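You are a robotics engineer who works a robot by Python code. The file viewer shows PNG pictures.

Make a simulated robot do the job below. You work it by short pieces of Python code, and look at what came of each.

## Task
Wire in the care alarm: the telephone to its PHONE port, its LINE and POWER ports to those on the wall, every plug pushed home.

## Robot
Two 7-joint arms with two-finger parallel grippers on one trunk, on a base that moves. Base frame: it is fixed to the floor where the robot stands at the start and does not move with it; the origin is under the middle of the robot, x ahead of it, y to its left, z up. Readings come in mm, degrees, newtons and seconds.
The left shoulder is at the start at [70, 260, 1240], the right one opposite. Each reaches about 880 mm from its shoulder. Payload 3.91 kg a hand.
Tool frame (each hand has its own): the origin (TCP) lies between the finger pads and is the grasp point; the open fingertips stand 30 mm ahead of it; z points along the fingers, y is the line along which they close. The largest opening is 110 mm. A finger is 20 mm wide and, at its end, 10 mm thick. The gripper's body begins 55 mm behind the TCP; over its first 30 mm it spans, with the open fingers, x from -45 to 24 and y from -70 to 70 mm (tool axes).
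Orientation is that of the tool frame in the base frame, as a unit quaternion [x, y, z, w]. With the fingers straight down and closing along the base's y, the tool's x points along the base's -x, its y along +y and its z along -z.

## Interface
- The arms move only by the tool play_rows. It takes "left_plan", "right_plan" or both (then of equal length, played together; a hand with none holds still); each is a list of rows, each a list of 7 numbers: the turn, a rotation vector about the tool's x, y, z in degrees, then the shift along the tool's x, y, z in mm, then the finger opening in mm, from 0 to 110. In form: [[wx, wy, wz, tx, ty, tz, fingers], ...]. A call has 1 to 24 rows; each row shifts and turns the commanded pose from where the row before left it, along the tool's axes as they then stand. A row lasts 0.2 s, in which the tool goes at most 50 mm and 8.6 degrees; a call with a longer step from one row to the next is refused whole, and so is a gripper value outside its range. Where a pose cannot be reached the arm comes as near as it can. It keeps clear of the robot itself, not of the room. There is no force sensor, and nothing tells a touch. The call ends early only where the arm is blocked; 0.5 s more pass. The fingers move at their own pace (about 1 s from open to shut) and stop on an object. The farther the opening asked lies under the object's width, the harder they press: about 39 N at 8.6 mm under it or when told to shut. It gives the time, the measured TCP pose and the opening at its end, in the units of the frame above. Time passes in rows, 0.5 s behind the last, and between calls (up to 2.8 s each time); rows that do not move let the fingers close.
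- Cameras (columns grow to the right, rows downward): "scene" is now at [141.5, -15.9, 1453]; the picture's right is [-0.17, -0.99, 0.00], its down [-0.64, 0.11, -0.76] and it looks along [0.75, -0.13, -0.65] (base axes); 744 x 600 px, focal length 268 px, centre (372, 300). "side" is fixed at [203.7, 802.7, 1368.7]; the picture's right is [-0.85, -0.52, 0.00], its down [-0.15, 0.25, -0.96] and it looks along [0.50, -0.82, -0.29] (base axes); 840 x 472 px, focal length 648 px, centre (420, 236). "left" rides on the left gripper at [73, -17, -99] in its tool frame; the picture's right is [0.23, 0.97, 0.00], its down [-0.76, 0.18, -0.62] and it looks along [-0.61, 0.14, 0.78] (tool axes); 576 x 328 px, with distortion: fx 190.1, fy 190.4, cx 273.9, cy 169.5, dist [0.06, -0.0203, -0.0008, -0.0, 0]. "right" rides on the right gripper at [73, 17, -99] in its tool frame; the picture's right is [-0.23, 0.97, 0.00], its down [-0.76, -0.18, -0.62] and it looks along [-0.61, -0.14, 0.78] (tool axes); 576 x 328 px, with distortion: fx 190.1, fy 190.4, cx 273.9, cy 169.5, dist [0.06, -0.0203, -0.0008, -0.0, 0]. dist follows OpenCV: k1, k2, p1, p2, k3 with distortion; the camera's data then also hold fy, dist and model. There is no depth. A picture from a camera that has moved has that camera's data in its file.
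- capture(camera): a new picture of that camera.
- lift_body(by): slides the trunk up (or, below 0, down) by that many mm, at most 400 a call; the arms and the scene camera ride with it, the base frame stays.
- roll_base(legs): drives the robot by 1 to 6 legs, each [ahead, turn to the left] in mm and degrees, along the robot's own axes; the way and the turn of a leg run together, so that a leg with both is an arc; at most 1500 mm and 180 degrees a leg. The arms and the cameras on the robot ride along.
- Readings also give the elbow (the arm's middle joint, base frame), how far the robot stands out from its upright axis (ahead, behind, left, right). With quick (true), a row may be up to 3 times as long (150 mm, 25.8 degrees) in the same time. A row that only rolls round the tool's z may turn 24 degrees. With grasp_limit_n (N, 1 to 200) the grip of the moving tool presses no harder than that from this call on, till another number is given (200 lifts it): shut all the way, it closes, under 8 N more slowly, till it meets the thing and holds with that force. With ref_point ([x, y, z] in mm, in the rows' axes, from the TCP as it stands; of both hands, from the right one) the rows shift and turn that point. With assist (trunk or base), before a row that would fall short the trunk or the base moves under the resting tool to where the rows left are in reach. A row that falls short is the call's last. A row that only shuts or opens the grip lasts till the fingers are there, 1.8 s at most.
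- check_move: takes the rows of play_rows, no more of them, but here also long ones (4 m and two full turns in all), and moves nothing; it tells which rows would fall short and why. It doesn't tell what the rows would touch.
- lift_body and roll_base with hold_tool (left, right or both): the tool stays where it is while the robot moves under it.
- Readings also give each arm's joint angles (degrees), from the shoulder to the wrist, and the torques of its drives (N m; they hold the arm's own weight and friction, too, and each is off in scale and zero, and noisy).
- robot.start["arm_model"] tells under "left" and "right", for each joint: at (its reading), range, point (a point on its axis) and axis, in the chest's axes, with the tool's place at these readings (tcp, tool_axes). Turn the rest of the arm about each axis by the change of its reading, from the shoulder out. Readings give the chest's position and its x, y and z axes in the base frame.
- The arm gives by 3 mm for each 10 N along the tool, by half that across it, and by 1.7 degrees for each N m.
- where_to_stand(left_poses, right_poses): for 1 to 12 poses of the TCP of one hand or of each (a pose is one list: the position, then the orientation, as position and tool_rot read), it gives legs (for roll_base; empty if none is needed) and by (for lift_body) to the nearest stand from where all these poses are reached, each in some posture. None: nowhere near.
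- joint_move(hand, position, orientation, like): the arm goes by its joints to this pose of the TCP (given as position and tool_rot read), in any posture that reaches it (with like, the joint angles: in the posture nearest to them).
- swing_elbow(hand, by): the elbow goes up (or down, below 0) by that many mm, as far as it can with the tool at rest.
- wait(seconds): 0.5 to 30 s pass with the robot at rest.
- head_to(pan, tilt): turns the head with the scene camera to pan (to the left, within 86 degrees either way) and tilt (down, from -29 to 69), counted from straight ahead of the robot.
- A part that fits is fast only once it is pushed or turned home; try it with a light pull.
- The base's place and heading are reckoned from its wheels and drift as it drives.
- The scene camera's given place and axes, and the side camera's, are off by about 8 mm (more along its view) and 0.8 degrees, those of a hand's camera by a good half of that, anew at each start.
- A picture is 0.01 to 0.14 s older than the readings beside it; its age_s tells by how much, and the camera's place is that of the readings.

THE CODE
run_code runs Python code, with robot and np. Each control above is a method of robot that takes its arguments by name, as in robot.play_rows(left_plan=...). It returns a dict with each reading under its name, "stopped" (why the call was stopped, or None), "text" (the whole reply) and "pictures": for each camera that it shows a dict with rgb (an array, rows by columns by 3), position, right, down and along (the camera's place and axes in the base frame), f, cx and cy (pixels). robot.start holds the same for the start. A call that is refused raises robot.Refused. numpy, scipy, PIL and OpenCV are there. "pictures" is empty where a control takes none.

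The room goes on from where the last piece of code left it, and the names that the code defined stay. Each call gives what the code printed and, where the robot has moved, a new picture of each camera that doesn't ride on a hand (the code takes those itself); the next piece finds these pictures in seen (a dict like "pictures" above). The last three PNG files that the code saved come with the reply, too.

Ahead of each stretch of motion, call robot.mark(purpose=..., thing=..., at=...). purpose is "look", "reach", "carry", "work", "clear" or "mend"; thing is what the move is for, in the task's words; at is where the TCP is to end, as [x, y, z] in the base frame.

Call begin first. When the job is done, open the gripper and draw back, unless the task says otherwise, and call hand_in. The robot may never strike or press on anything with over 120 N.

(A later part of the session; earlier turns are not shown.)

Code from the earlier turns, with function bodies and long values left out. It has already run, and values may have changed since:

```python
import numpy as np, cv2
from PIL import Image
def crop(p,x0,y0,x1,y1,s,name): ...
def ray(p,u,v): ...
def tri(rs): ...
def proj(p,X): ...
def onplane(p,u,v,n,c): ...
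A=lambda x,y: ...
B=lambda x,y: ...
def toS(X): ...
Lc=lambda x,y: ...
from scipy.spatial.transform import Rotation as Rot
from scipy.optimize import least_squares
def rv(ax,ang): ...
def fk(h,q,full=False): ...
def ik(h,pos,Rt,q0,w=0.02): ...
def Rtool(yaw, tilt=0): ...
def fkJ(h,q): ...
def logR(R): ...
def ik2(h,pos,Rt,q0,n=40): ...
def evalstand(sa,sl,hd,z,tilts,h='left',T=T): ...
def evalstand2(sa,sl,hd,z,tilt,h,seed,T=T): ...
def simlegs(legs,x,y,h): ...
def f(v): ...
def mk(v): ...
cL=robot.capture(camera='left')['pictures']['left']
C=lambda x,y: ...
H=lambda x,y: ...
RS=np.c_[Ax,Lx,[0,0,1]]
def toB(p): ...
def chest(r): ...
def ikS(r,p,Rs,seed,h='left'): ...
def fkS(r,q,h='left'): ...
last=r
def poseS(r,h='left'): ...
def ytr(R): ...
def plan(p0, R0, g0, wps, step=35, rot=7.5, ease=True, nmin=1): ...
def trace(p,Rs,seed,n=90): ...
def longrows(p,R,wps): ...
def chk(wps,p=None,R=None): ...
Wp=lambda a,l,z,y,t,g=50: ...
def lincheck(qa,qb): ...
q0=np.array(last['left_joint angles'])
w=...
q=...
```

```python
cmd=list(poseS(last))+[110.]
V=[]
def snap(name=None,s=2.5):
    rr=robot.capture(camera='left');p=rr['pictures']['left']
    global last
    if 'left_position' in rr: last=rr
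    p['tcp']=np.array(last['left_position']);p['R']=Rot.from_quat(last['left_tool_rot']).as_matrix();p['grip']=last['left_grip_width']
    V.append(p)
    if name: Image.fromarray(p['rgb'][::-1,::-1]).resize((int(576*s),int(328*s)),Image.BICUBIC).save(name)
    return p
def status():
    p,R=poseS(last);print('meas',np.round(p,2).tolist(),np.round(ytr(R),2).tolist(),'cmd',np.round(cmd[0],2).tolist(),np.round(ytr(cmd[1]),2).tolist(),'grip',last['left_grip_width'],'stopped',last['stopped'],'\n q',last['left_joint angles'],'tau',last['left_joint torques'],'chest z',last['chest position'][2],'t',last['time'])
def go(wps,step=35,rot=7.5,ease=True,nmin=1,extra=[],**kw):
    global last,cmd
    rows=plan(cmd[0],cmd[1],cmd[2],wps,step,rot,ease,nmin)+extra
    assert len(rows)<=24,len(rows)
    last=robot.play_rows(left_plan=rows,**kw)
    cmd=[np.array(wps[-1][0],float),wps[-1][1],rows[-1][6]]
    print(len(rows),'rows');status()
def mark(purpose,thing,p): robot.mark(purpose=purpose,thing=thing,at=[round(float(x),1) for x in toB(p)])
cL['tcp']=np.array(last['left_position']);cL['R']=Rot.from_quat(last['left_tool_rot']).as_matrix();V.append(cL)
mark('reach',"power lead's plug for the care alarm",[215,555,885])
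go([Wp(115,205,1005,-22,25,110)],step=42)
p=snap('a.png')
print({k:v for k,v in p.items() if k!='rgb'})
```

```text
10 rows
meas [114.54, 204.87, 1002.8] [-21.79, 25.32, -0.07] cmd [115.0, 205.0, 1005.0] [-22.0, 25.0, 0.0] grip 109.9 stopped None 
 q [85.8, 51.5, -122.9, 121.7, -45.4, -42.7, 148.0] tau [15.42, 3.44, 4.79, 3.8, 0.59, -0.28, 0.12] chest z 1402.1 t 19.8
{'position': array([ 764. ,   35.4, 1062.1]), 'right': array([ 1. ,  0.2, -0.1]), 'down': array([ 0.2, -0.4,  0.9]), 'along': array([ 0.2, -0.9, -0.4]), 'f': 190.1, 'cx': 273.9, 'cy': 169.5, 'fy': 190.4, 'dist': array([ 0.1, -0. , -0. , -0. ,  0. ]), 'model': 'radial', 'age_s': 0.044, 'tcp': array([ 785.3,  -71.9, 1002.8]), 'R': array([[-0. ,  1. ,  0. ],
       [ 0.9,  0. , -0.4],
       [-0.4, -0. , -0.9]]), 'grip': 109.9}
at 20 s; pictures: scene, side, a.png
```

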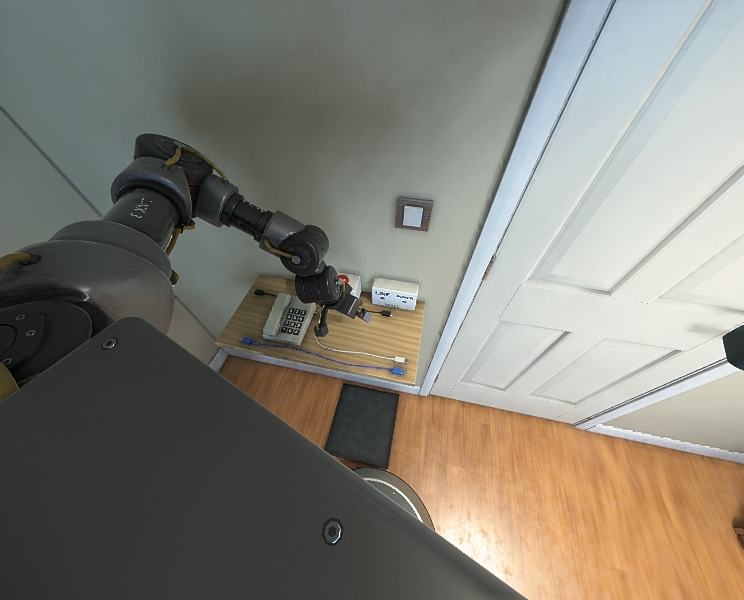

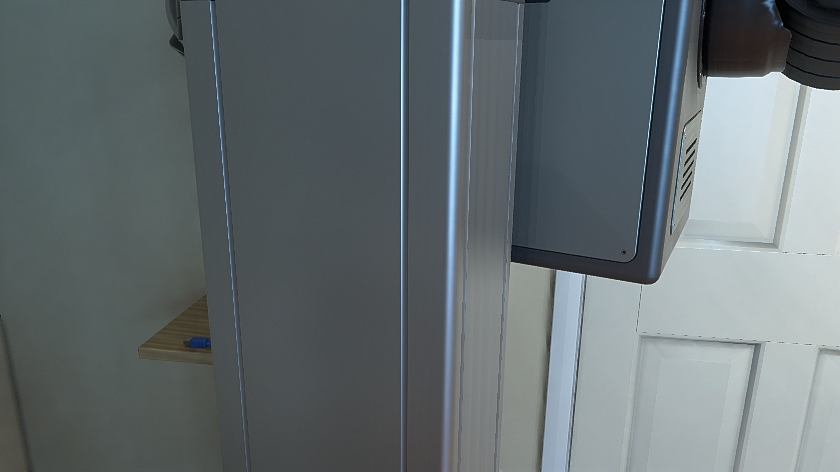

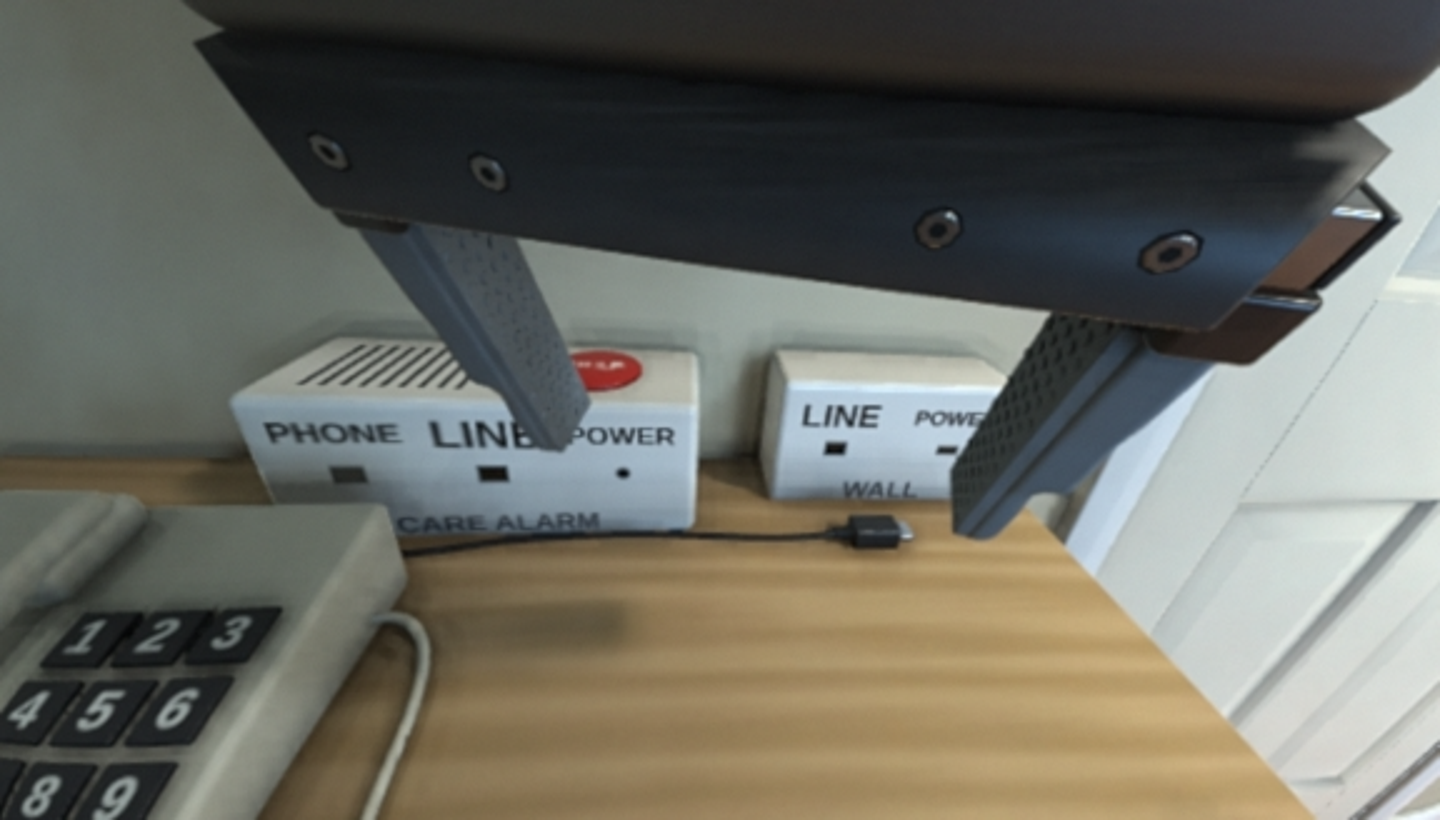

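```python
np.set_printoptions(precision=2,suppress=True,linewidth=160)
# nominal camera in tool frame
CT=np.mean([v['R'].T@(v['position']-v['tcp']) for v in V],0);CR=np.mean([v['R'].T@np.c_[v['right'],v['down'],v['along']] for v in V],0)
U_,_,Vt=np.linalg.svd(CR);CR=U_@Vt
print(CT,CR,[v['R'].T@(v['position']-v['tcp']) for v in V])
Kc=dict(f=190.1,fy=190.4,cx=273.9,cy=169.5,dist=np.array(V[1]['dist']))
def camS(p,R,he=np.zeros(6)):
    Rc=R@CR@Rot.from_rotvec(np.radians(he[3:6])).as_matrix()
    return dict(Kc,position=p+R@(CT+he[:3]),right=Rc[:,0],down=Rc[:,1],along=Rc[:,2])
def vpose(v): return toS(v['tcp']),RS.T@v['R']
ports0={'PHONE':[225,362,906],'LINE':[225,300,906],'POWER':[225,239,906],'WLINE':[248,118,904],'WPOWER':[248,46,904]}
def fingerpoly(cam,p,R,g):
    out=[]
    for s in(-1,1):
        pts=np.array([[x,s*y,z] for x in(-10,10) for y,z in((g/2,30),(g/2+10,30),(g/2,-55),(g/2+16,-55),(g/2+14,0))])
        out.append(cv2.convexHull(proj(cam,p+pts@R.T).astype(np.float32)))
    out.append(cv2.convexHull(proj(cam,p+np.array([[x,y,-55] for x in(-45,24) for y in(-62,62)]+[[24,y,-80] for y in(-62,62)])@R.T).astype(np.float32)))
    return out
def vis(p,R,g,pts):
    p=np.array(p,float);cam=camS(p,R);F=fingerpoly(cam,p,R,g);o={}
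    for k,X in pts.items():
        uv=proj(cam,np.array(X,float))[0];d=max(cv2.pointPolygonTest(f,(float(uv[0]),float(uv[1])),True) for f in F)
        o[k]=(int(uv[0]),int(uv[1]),'ok' if d<-4 and 5<uv[0]<570 and 5<uv[1]<322 else 'X')
    return o
print(vis(*vpose(V[1]),110,ports0))
for p,y,t,g in [([150,340,985],-40,15,110),([155,340,985],-35,15,110),([150,370,990],-45,15,110),([160,400,990],-50,10,110),([160,330,985],-30,15,110),([170,450,990],-65,0,100),([210,545,950],-90,-20,50)]:
    print(p,y,t,vis(p,Rtool(y,t),g,ports0))
```

```text
[ 73.24 -17.24 -99.01] [[ 0.23 -0.76 -0.61]
 [ 0.97  0.18  0.14]
 [-0.   -0.62  0.78]] [array([ 74.27, -16.51, -98.29]), array([ 72.2 , -17.98, -99.74])]
{'PHONE': (427, 138, 'ok'), 'LINE': (369, 139, 'ok'), 'POWER': (320, 141, 'ok'), 'WLINE': (240, 150, 'ok'), 'WPOWER': (199, 150, 'ok')}
[150, 340, 985] -40 15 {'PHONE': (326, 143, 'ok'), 'LINE': (276, 157, 'ok'), 'POWER': (237, 168, 'ok'), 'WLINE': (188, 191, 'X'), 'WPOWER': (160, 199, 'X')}
[155, 340, 985] -35 15 {'PHONE': (319, 142, 'ok'), 'LINE': (269, 154, 'ok'), 'POWER': (227, 164, 'ok'), 'WLINE': (173, 185, 'X'), 'WPOWER': (141, 192, 'X')}
[150, 370, 990] -45 15 {'PHONE': (306, 146, 'ok'), 'LINE': (263, 161, 'ok'), 'POWER': (230, 173, 'ok'), 'WLINE': (190, 197, 'X'), 'WPOWER': (166, 205, 'X')}
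[160, 400, 990] -50 10 {'PHONE': (283, 156, 'ok'), 'LINE': (247, 175, 'ok'), 'POWER': (218, 189, 'ok'), 'WLINE': (185, 215, 'X'), 'WPOWER': (164, 225, 'X')}
[160, 330, 985] -30 15 {'PHONE': (323, 140, 'ok'), 'LINE': (270, 149, 'ok'), 'POWER': (225, 157, 'ok'), 'WLINE': (162, 177, 'X'), 'WPOWER': (126, 183, 'X')}
[170, 450, 990] -65 0 {'PHONE': (265, 188, 'ok'), 'LINE': (241, 212, 'X'), 'POWER': (221, 231, 'X'), 'WLINE': (201, 263, 'X'), 'WPOWER': (187, 276, 'X')}
[210, 545, 950] -90 -20 {'PHONE': (250, 305, 'ok'), 'LINE': (241, 342, 'X'), 'POWER': (233, 374, 'X'), 'WLINE': (236, 421, 'X'), 'WPOWER': (230, 444, 'X')}
at 20 s; pictures: none, as the robot has not moved
```

```python
go([Wp(160,345,985,-38,15,110)],step=42)
p=snap('a.png')
CT=np.array([73.,-17,-99])
for v in V:
    Rc=np.c_[v['right'],v['down'],v['along']]
    print(v['R'].T@(v['position']-v['tcp']),np.degrees(Rot.from_matrix(CR.T@v['R'].T@Rc).as_rotvec()),toS(v['position']-Rc@CR.T@CT),toS(v['tcp']))
```

```text
5 rows
meas [160.03, 343.45, 984.8] [-38.09, 15.31, 0.06] cmd [160.0, 345.0, 985.0] [-38.0, 15.0, 0.0] grip 109.9 stopped None 
 q [86.6, 69.1, -122.4, 104.9, -40.5, -14.0, 103.9] tau [11.81, 2.49, 6.16, 2.42, 0.73, -0.04, 0.07] chest z 1402.0 t 21.4
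[ 74.27 -16.51 -98.29] [ 0.01 -0.06  0.01] [ 162.37  108.94 1334.79] [ 163.4   108.12 1335.5 ]
[ 72.2  -17.98 -99.74] [-0.01  0.06 -0.01] [ 114.59  203.93 1003.82] [ 114.54  204.87 1002.8 ]
[ 72.83 -16.89 -99.16] [ 0.08  0.07 -0.09] [160.16 343.63 984.84] [160.03 343.45 984.8 ]
at 21 s; pictures: scene, side, a.png
```

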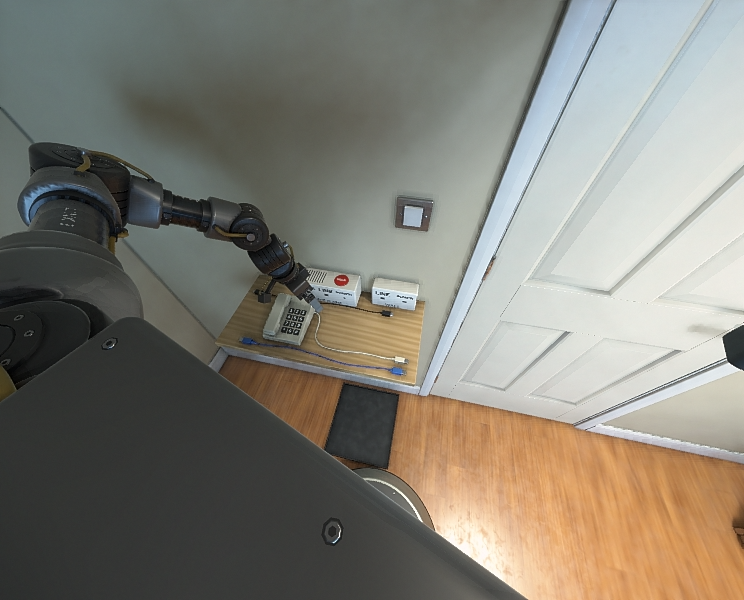

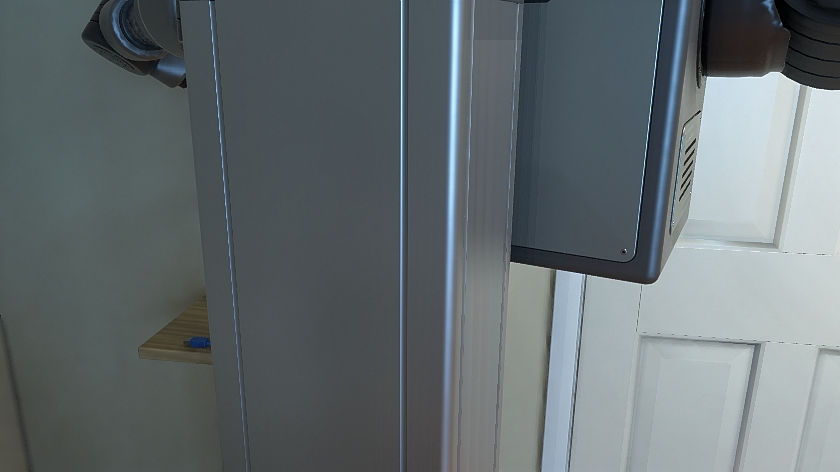

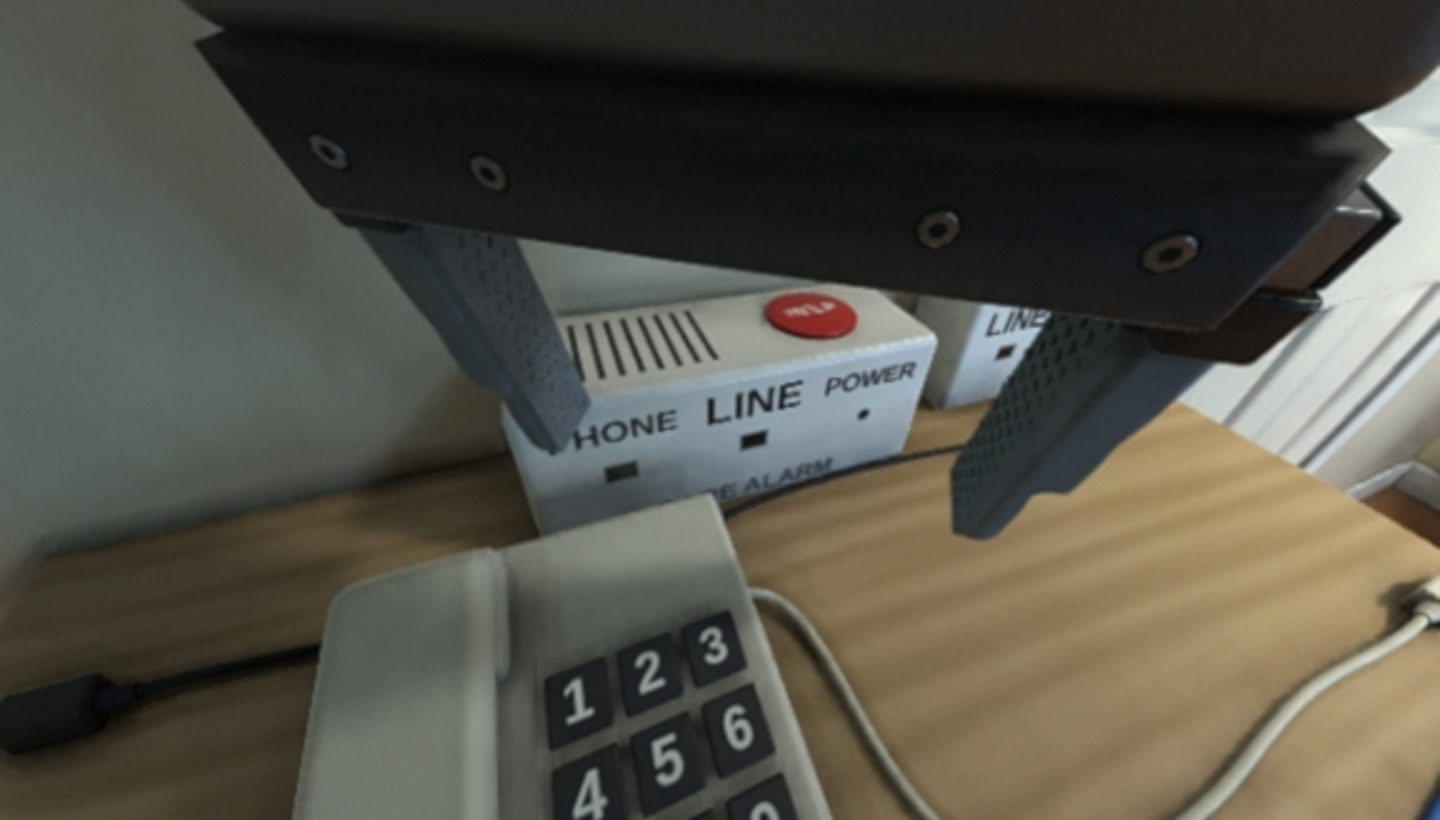

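```python
def tcpS(v):
    Rc=np.c_[v['right'],v['down'],v['along']];U_,_,Vt=np.linalg.svd(Rc);Rc=U_@Vt
    Rt=Rc@CR.T;return toS(v['position']-Rt@CT),RS.T@Rt
# exact nominal camera rotation from all readings
CR=np.mean([v['R'].T@np.c_[v['right'],v['down'],v['along']] for v in V],0);U_,_,Vt=np.linalg.svd(CR);CR=U_@Vt
print(np.round(CR,4).tolist())
F=lambda x,y,s=2.5:(575-((x+.5)/s-.5),327-((y+.5)/s-.5))
def darkcent(v,uv,r=9):
    g=v['rgb'].astype(float).mean(2);x,y=int(round(uv[0])),int(round(uv[1]))
    w=g[y-r:y+r+1,x-r:x+r+1];bg=np.percentile(w,75);lo=w.min()
    m=(w<(bg+lo)/2).astype(np.uint8);n,lab=cv2.connectedComponents(m);k=lab[r,r];mm=cv2.dilate((lab==k).astype(np.uint8),np.ones((3,3)))
    core=np.percentile(w[lab==k],50)
    ww=np.clip((bg-w)/(bg-core),0,1)*mm;yy,xx=np.mgrid[y-r:y+r+1,x-r:x+r+1]
    return ((ww*xx).sum()/ww.sum(),(ww*yy).sum()/ww.sum())
obs={}
def add(k,i,uv): obs.setdefault(k,{})[i]=uv
for k,a,b in [('PHONE',(348,474),(621,472)),('LINE',(493,473),(753,439)),('POWER',(623,472),(863,413)),('WLINE',(835,448),(1004,352)),('WPOWER',(945,450),None)]:
    add(k,1,darkcent(V[1],F(*a),10))
    if b: add(k,2,darkcent(V[2],F(*b),10))
HE=np.zeros(6)
def cam(i): return camS(*tcpS(V[i]),HE)
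def triS(d): return tri([ray(cam(i),*uv) for i,uv in d.items()])
for k,d in obs.items():
    if len(d)>1: print(k,*triS(d))
for k,a,b in [('phoneBRtop',(384,504),(712,493)),('alarmTFR',(696,403),(935,335)),('key3TR',(284,606),(729,611)),('handsetBR',(135,497),(497,550)),('cordroot',(378,619),(750,594)),('wallbotL',(772,498),(943,407)),('help',(604,369),(811,314))]:
    print(k,*triS({1:F(*a),2:F(*b)}))
```

```text
[[0.2263, -0.7619, -0.6069], [0.9741, 0.1769, 0.1411], [-0.0001, -0.6231, 0.7821]]
PHONE [226.77 371.22 903.52] [2.5, 2.5]
LINE [224.04 308.33 906.37] [0.9, 0.9]
POWER [221.01 245.8  906.54] [0.8, 0.8]
WLINE [240.05 121.16 907.18] [0.7, 0.7]
phoneBRtop [195.33 340.78 912.99] [0.7, 0.7]
alarmTFR [223.46 209.18 946.41] [0.0, 0.0]
key3TR [150.8  351.95 906.5 ] [0.6, 0.6]
handsetBR [190.15 415.83 924.73] [0.6, 0.6]
cordroot [165.66 335.62 880.6 ] [1.7, 1.7]
wallbotL [242.46 155.79 869.26] [1.5, 1.5]
help [263.9  257.97 946.51] [0.3, 0.3]
at 21 s; pictures: none, as the robot has not moved
```

```python
print(triS({0:H(919,95),2:F(52,712)}))
print(onplane(cam(2),*F(52,712),[0,0,1],870))
print('blackR',triS({0:H(551,147),1:F(873,531)}),onplane(cam(1),*F(873,531),[0,0,1],870))
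print('shelfBL',triS({0:H(918,163),2:F(45,556)}))
print('alarm bottom R',onplane(cam(1),*F(693,530),[1,0,0],223))
def zoom(v,uv,r=30,s=12,name='a.png',flip=True,gamma=1.0,ry=None):
    ry=ry or r
    x,y=uv;M=np.array([[s,0,-(x-r)*s],[0,s,-(y-ry)*s]],float)
    im=cv2.warpAffine(v['rgb'],M,(2*r*s,2*ry*s),flags=cv2.INTER_CUBIC)
    im=(255*(im/255.)**gamma).astype(np.uint8)
    if flip: im=im[::-1,::-1]
    if name: Image.fromarray(im).save(name)
    return im
zoom(V[1],F(480,470),r=100,ry=45,s=7,name='a.png')
zoom(V[1],F(870,480),r=55,ry=45,s=10,name='b.png',gamma=.7)
```

```text
(array([224.91, 555.01, 872.59]), [1.1, 1.1])
[227.32 558.71 870.  ]
blackR (array([205.1 , 104.28, 872.19]), [0.9, 0.9]) [206.7  102.16 870.  ]
shelfBL (array([310.8 , 593.55, 865.59]), [1.7, 1.7])
alarm bottom R [223.   207.15 861.94]
at 21 s; pictures: a.png, b.png
```

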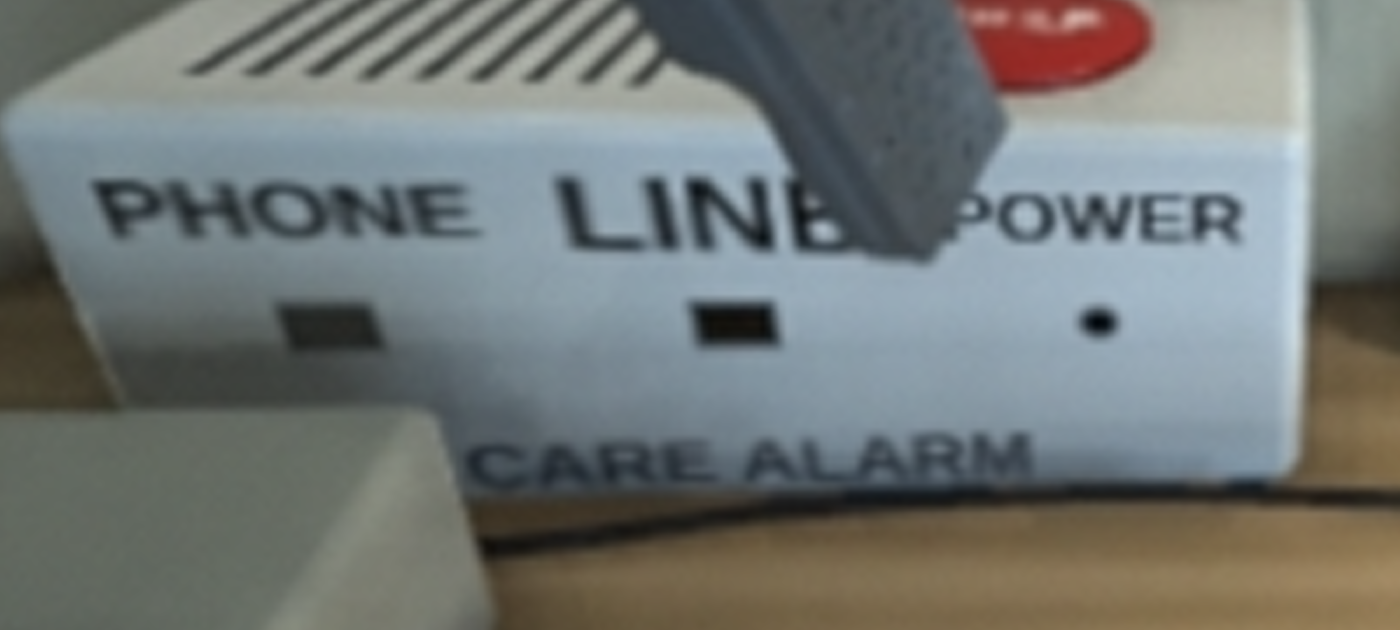

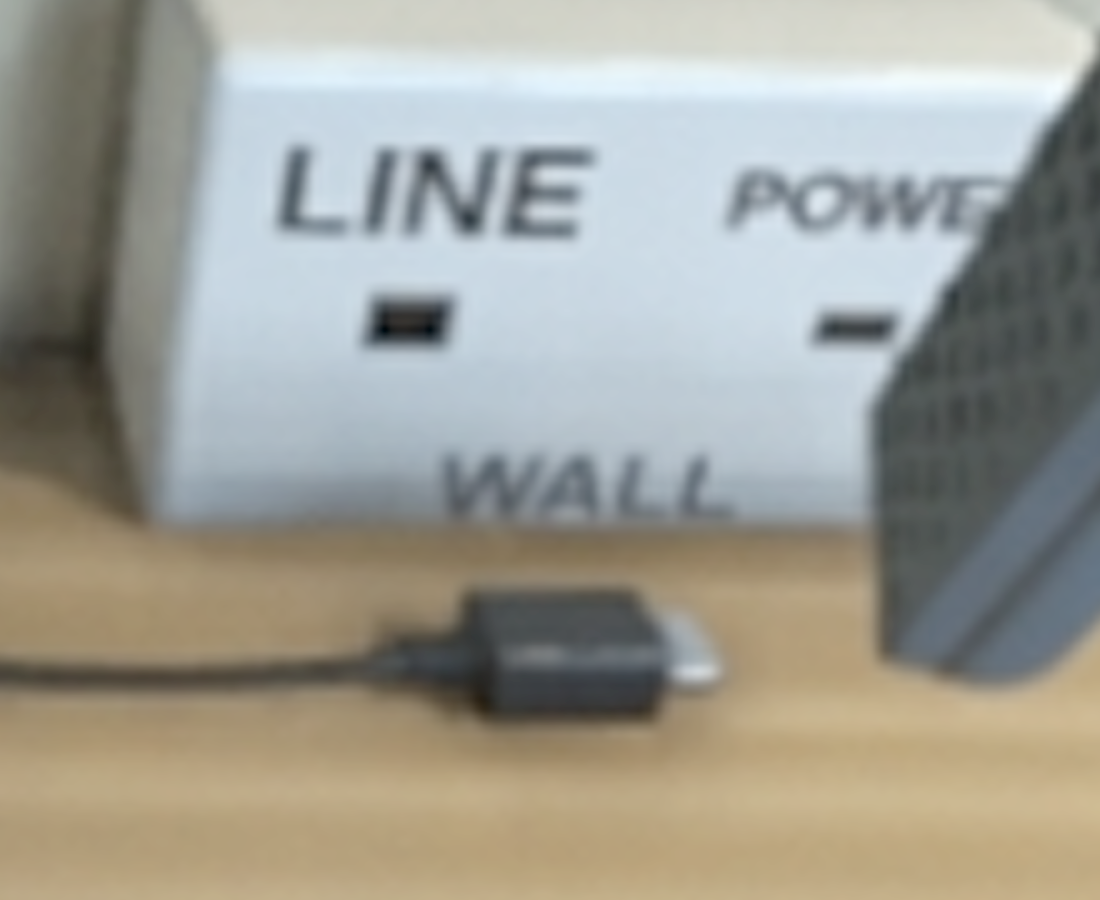

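```python
go([Wp(190,470,980,-72,-10,75),Wp(218,546,940,-92,-25,50)],step=40)
p=snap('a.png')
print(tcpS(p)[0],ytr(tcpS(p)[1]))
```

```text
10 rows
meas [218.44, 544.59, 938.9] [-91.67, -24.8, 0.1] cmd [218.0, 546.0, 940.0] [-92.0, -25.0, 0.0] grip 50.1 stopped None 
 q [77.5, 55.8, -125.0, 62.0, -59.3, -7.9, 33.4] tau [15.54, 5.85, 3.02, -0.79, -0.32, -0.22, 0.02] chest z 1403.8 t 24.1
[219.03 545.5  939.57] [-91.69 -24.75   0.12]
at 24 s; pictures: scene, side, a.png
```

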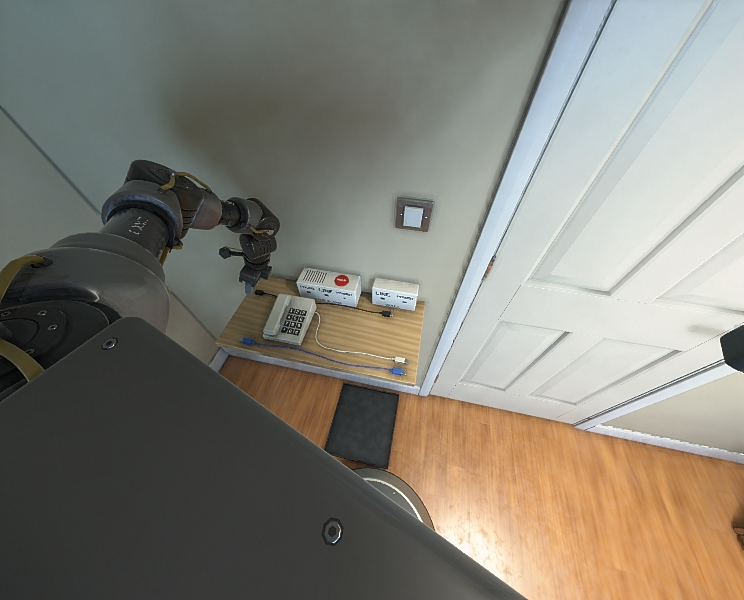

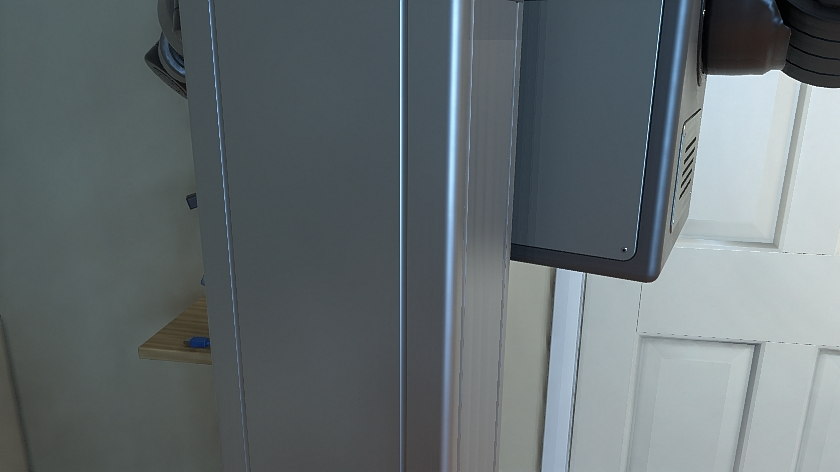

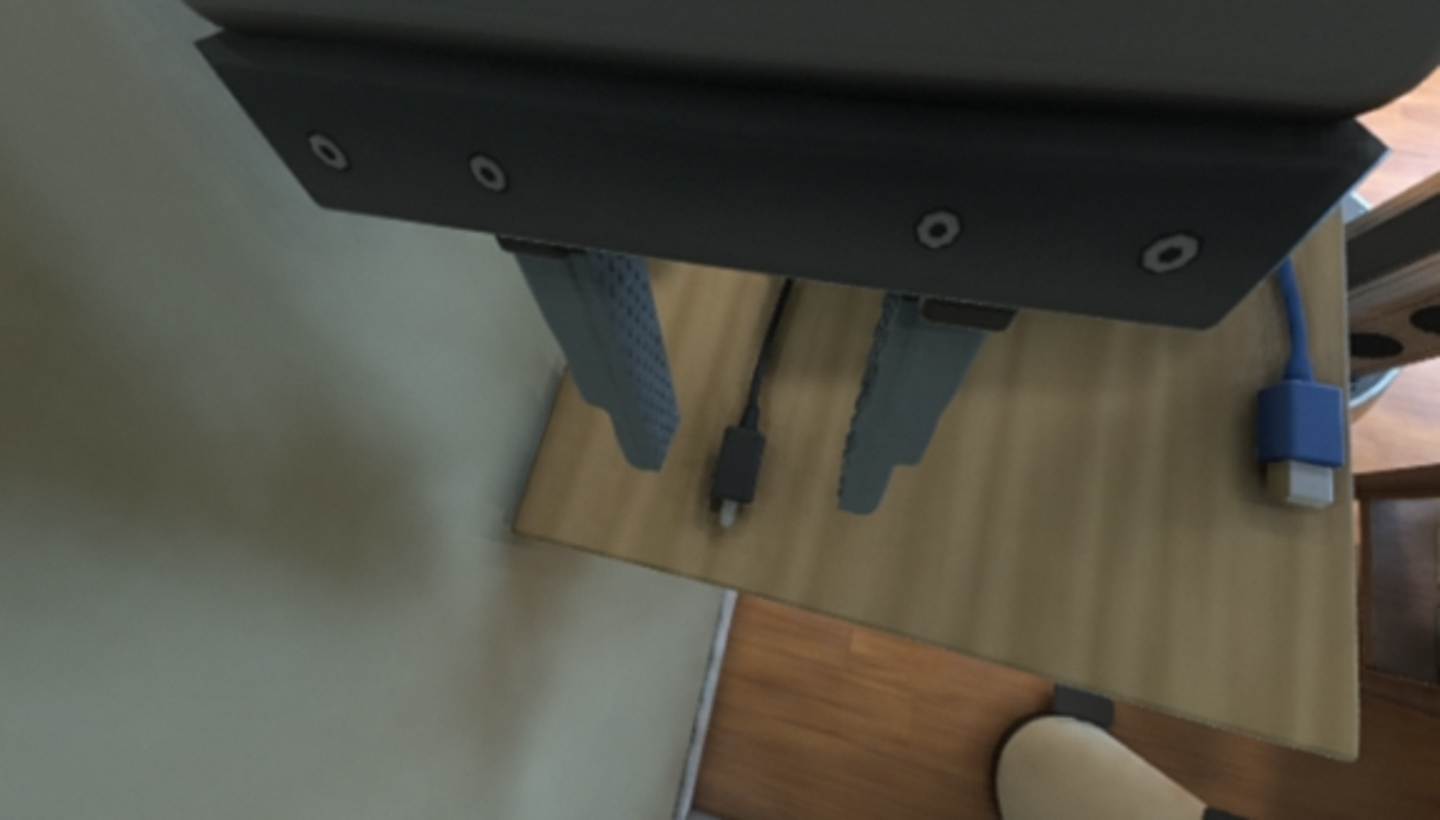

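```python
def grid(im,v,uv,r,ry,s,step=10):
    # im flipped; draw ticks in ORIGINAL pixel coords
    im=np.ascontiguousarray(im);x,y=uv;Hh,Ww=im.shape[:2]
    for u in range(int(np.ceil((x-r)/step))*step,int(x+r)+1,step):
        X=int(round(Ww-1-(u-(x-r))*s));cv2.line(im,(X,0),(X,8),(255,255,0),1);cv2.putText(im,str(u),(X-14,22),0,.45,(255,255,0),1)
    for w in range(int(np.ceil((y-ry)/step))*step,int(y+ry)+1,step):
        Y=int(round(Hh-1-(w-(y-ry))*s));cv2.line(im,(0,Y),(8,Y),(255,255,0),1);cv2.putText(im,str(w),(10,Y+5),0,.45,(255,255,0),1)
    return im
ZS={}
def Z(i,uv,r=40,ry=None,s=10,name='a.png',gamma=.75,lines=None,pts=None):
    ry=ry or r;v=V[i] if isinstance(i,int) else i
    im=np.ascontiguousarray(zoom(v,uv,r,s,None,True,gamma,ry))
    Hh,Ww=im.shape[:2]
    to=lambda q:np.c_[Ww-1-(q[:,0]-(uv[0]-r))*s,Hh-1-(q[:,1]-(uv[1]-ry))*s]
    for l in (lines or []): cv2.polylines(im,[np.round(to(np.array(l))*16).astype(np.int32)],False,(255,0,0),1,cv2.LINE_AA,4)
    if pts is not None:
        for q in to(np.array(pts)): cv2.circle(im,tuple(np.round(q*16).astype(int).tolist()),40,(0,255,0),-1,cv2.LINE_AA,4)
    Image.fromarray(im).save(name)
    ZS[name[0]]=lambda X,Y:((Ww-1-X)/s+uv[0]-r,(Hh-1-Y)/s+uv[1]-ry)
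    return ZS[name[0]]
I3=np.eye(3);c0=camS(np.zeros(3),I3)
def seg(c,a,b,n=8): return proj(c,np.linspace(a,b,n))
def fl(c,g):
    L=[]
    for s in(-1,1):
        y=s*g/2
        L+=[seg(c,[10,y,-40],[10,y,30]),seg(c,[10,y,30],[-10,y,30]),seg(c,[-10,y,30],[-10,y,-40]),seg(c,[10,y,30],[10,y+s*10,30]),seg(c,[10,y+s*10,30],[10,y+s*10,0])]
    return L
z1=Z(1,(380,190),60,55,9,'a.png',lines=fl(c0,109.9))
z2=Z(1,(145,160),65,55,9,'b.png',lines=fl(c0,109.9))
z3=Z(3,(280,175),100,60,7,'c.png',lines=fl(c0,50.1))
```

```text
at 24 s; pictures: a.png, b.png, c.png
```

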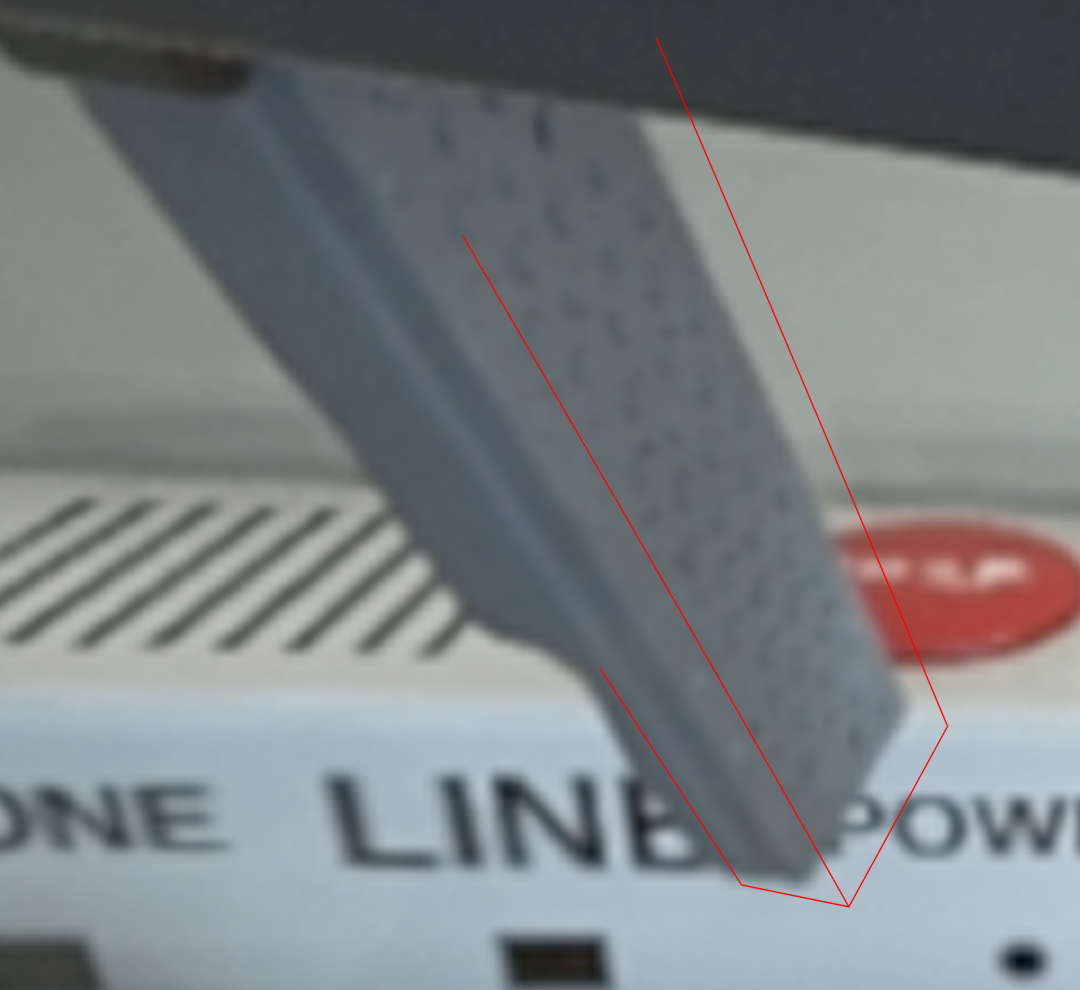

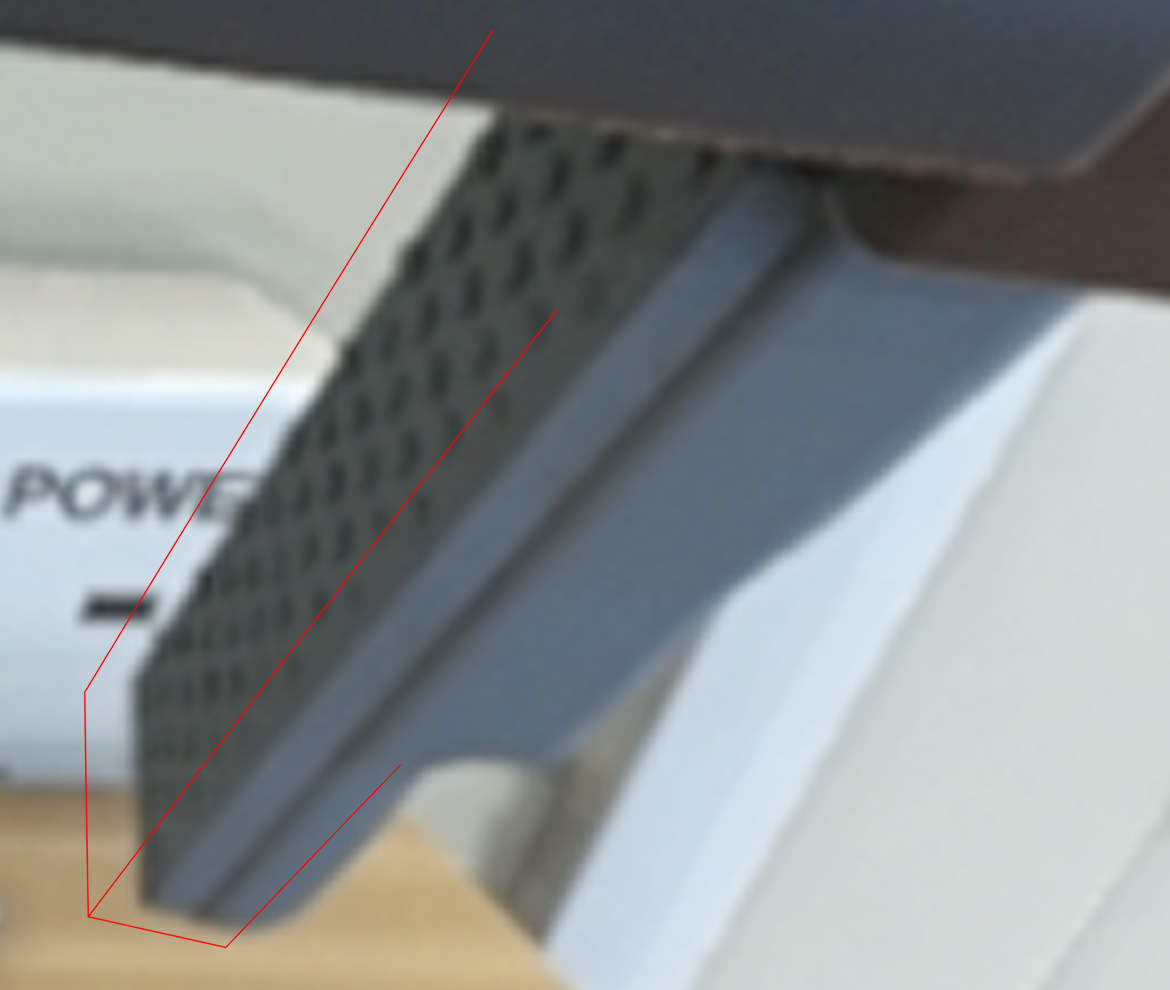

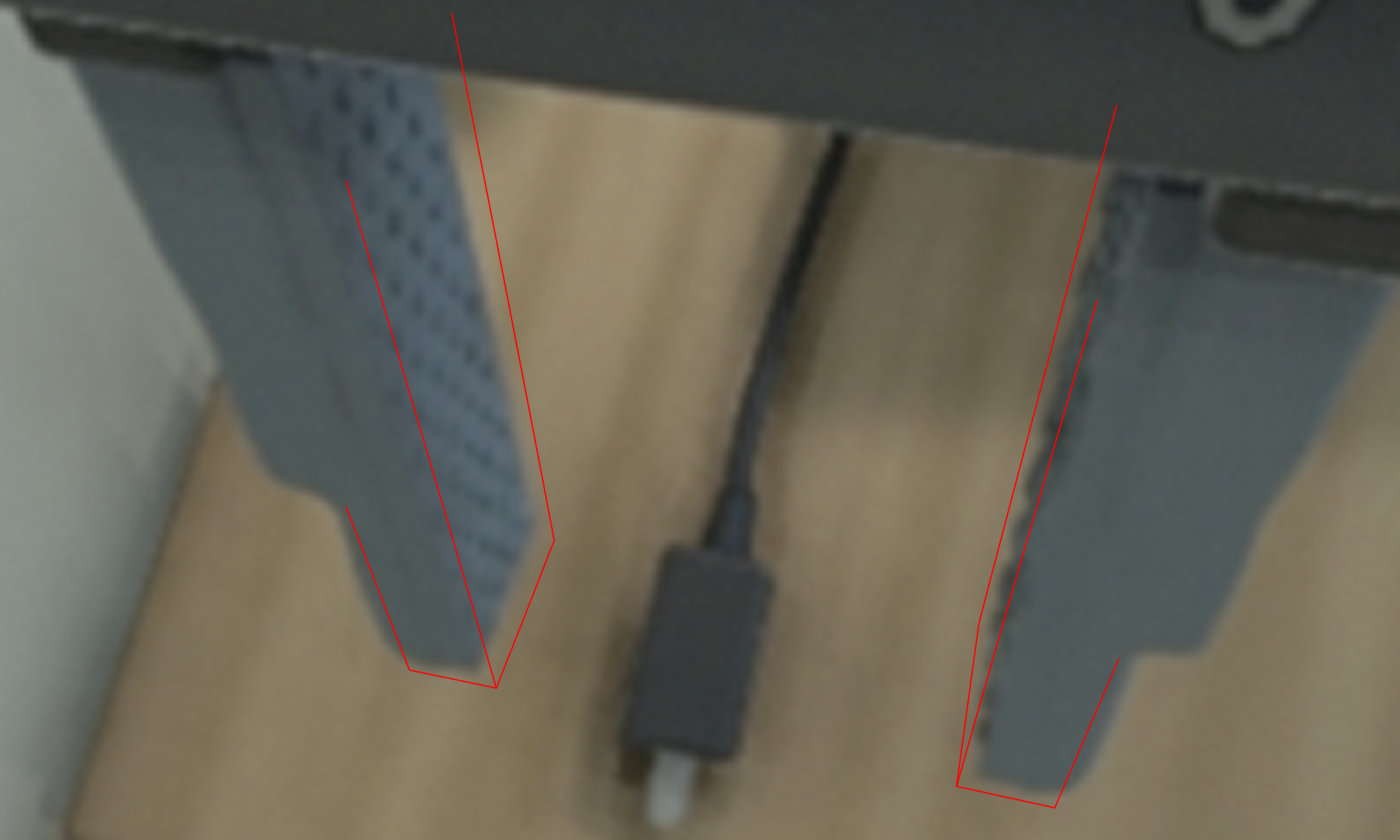

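```python
from scipy.ndimage import map_coordinates, gaussian_filter, gaussian_filter1d
GP=[] # (tool point fn, uv)
for z,g,s,x,uv in [(z1,109.9,1,10,(808,884)),(z1,109.9,1,-10,(906,706)),(z2,109.9,-1,10,(142,903)),(z2,109.9,-1,-10,(135,680)),(z3,50.1,1,10,(479,667)),(z3,50.1,1,-10,(535,520)),(z3,50.1,-1,10,(977,777))]:
    GP.append((g,s,x,z(*uv)))
def camS(p,R,he=np.zeros(7)):
    Rc=R@CR@Rot.from_rotvec(np.radians(he[3:6])).as_matrix();k=1+(he[6]/100 if len(he)>6 else 0)
    return dict(Kc,f=Kc['f']*k,fy=Kc['fy']*k,position=p+R@(CT+he[:3]),right=Rc[:,0],down=Rc[:,1],along=Rc[:,2])
def f(v):
    c=camS(np.zeros(3),I3,v[:6]);r_=[]
    for g,s,x,uv in GP: r_+=list((proj(c,np.array([x,s*(g/2+v[6]),30.]))[0]-uv)/.4)
    return np.r_[r_,v[:3]/5,v[3:6]/.45,v[6]/.5]
s=least_squares(f,np.zeros(7));print(s.x,s.fun)
HE=np.r_[s.x[:6],0]
# screws
Z(3,(460,245),45,30,12,'a.png');Z(3,(400,262),70,30,10,'a.png');Z(3,(150,232),70,30,10,'b.png')
for k,d in obs.items():
    if len(d)>1: print(k,*triS(d))
```

```text
[-1.5   0.63  7.46 -0.3  -0.1   0.19  0.99] [ 0.54 -0.43 -1.71  1.93  0.21 -1.34  1.    1.97  1.26 -1.94 -0.78  0.12 -0.75 -0.   -0.3   0.13  1.49 -0.67 -0.21  0.42  1.97]
PHONE [230.21 368.93 899.37] [1.5, 1.5]
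LINE [227.3  306.47 902.18] [0.0, 0.0]
POWER [224.03 244.4  902.39] [0.1, 0.1]
WLINE [242.16 121.02 903.43] [0.0, 0.0]
at 24 s; pictures: a.png, b.png
```

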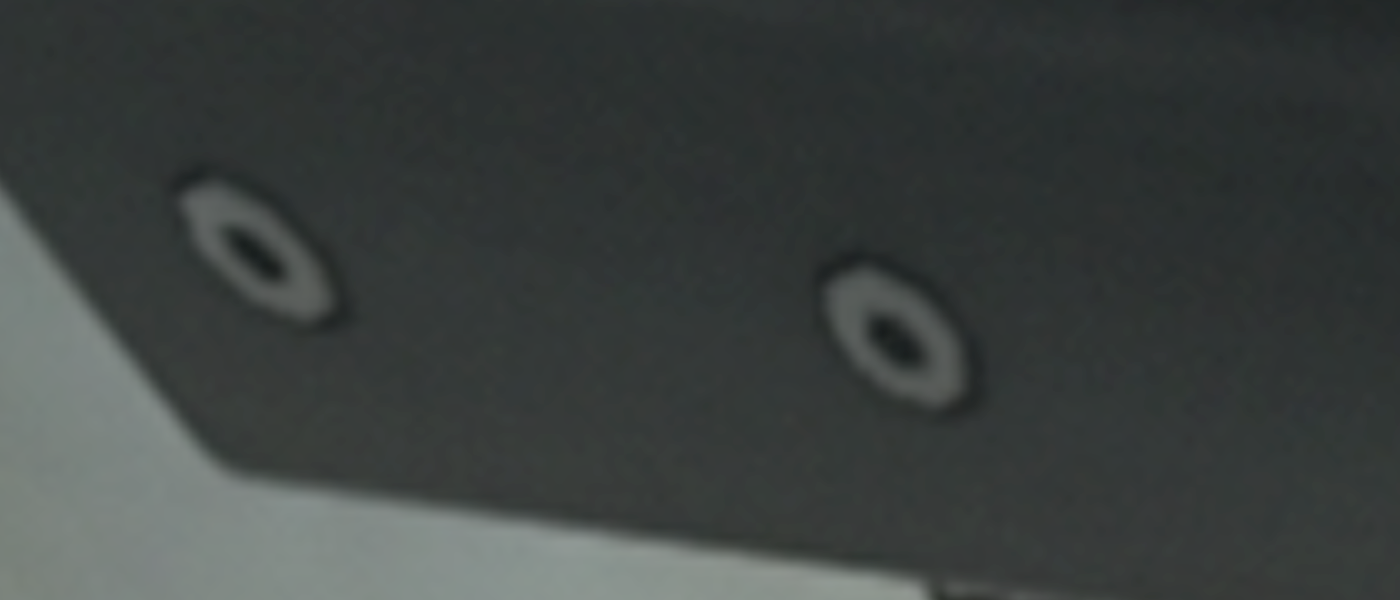

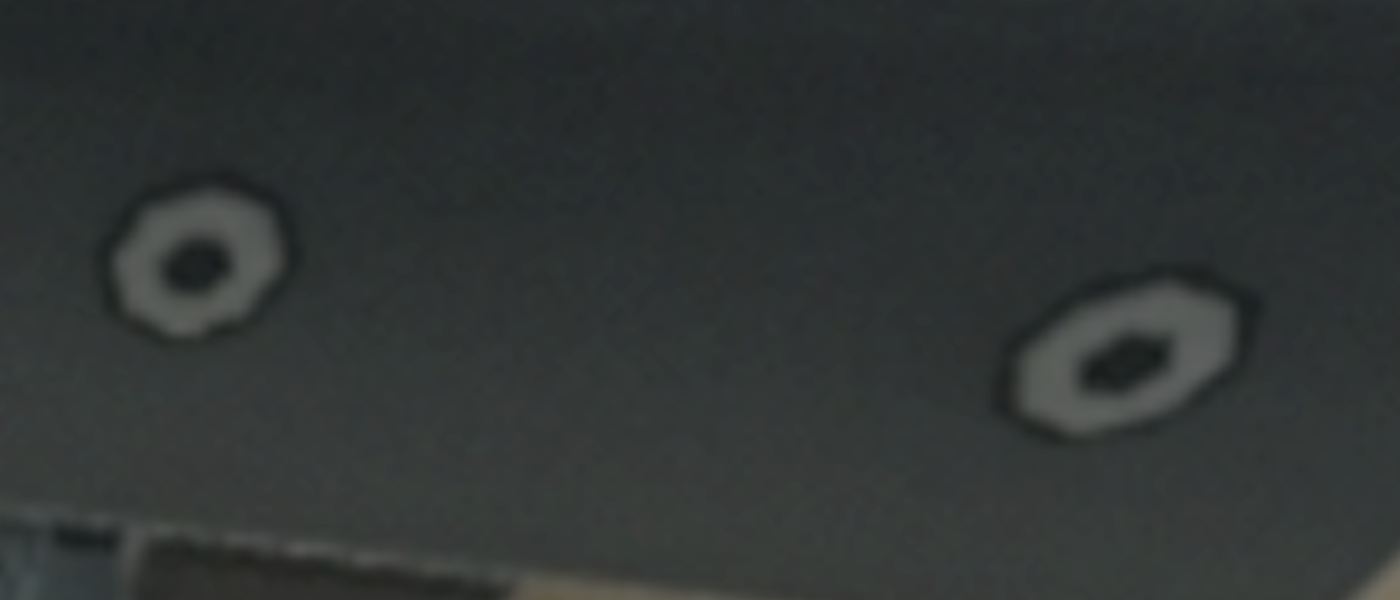

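```python
SCR=[(1,0,ZS['a'](253,250)),(1,1,ZS['a'](897,338)),(-1,1,ZS['b'](196,264)),(-1,0,ZS['b'](1126,362))]
DV={}
def vp(i):
    p,R=tcpS(V[i]);d=DV.get(i,np.zeros(6));return p+d[:3],Rot.from_rotvec(np.radians(d[3:])).as_matrix()@R
def cam(i): return camS(*vp(i),HE)
def gray(i):
    v=V[i]
    if 'g' not in v: v['g']=v['rgb'].astype(float).mean(2)
    return v['g']
def rect(i,c,e1,e2,w,h,res=0.25,color=False,c_=None):
    xs=np.arange(-w,w+1e-6,res);ys=np.arange(-h,h+1e-6,res);X,Y=np.meshgrid(xs,ys)
    Pn=np.array(c)+X[...,None]*np.array(e1)+Y[...,None]*np.array(e2);uv=proj(c_ or cam(i),Pn.reshape(-1,3)).reshape(*X.shape,2).astype(np.float32)
    if color: return np.stack([map_coordinates(V[i]['rgb'][...,k].astype(float),[uv[...,1],uv[...,0]],order=3,mode='nearest') for k in range(3)],-1).clip(0,255).astype(np.uint8)
    return map_coordinates(gray(i),[uv[...,1],uv[...,0]],order=3,mode='nearest').astype(np.float32)
def match(i,j,c,e1,e2,w,h,srch=5,res=.25):
    e1=np.array(e1,float);e2=np.array(e2,float);c=np.array(c,float)
    a=rect(i,c,e1,e2,w,h,res);b=rect(j,c,e1,e2,w+srch,h+srch,res)
    m=cv2.matchTemplate(b,a,cv2.TM_CCOEFF_NORMED);y,x=np.unravel_index(m.argmax(),m.shape)
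    if x in(0,m.shape[1]-1) or y in(0,m.shape[0]-1): return None,0,None
    dx=.5*(m[y,x-1]-m[y,x+1])/(m[y,x-1]-2*m[y,x]+m[y,x+1]);dy=.5*(m[y-1,x]-m[y+1,x])/(m[y-1,x]-2*m[y,x]+m[y+1,x])
    d=np.array([(x+dx)*res-srch,(y+dy)*res-srch]);return proj(cam(j),c+d[0]*e1+d[1]*e2)[0],m.max(),d
ang=np.radians(2.8);eL=np.array([np.sin(ang),np.cos(ang),0]);eA=np.array([np.cos(ang),-np.sin(ang),0]);eZ=np.array([0,0,1.])
fc=np.array([227.3,306.5,902.2])
ims=[rect(i,fc,-eL,-eZ,110,50,.2,True) for i in(1,2)]
Image.fromarray(np.vstack(ims)).save('a.png')
tc=np.array([262,306,942.])
ims=[rect(i,tc,-eL,-eA,110,45,.25,True) for i in(0,1,2)]
Image.fromarray(np.vstack(ims)).save('b.png')
kc=triS({1:F(160,638),2:F(652,672)})[0];k8=triS({1:F(98,712),2:F(668,762)})[0];print(kc,k8)
eK=(kc-k8)/np.linalg.norm(kc-k8)
ims=[rect(i,k8,-eL,-eK,50,60,.25,True) for i in(0,1,2)]
Image.fromarray(np.hstack(ims)).save('c.png')
```

```text
[146.54 378.26 901.63] [125.24 380.05 897.77]
at 24 s; pictures: a.png, b.png, c.png
```

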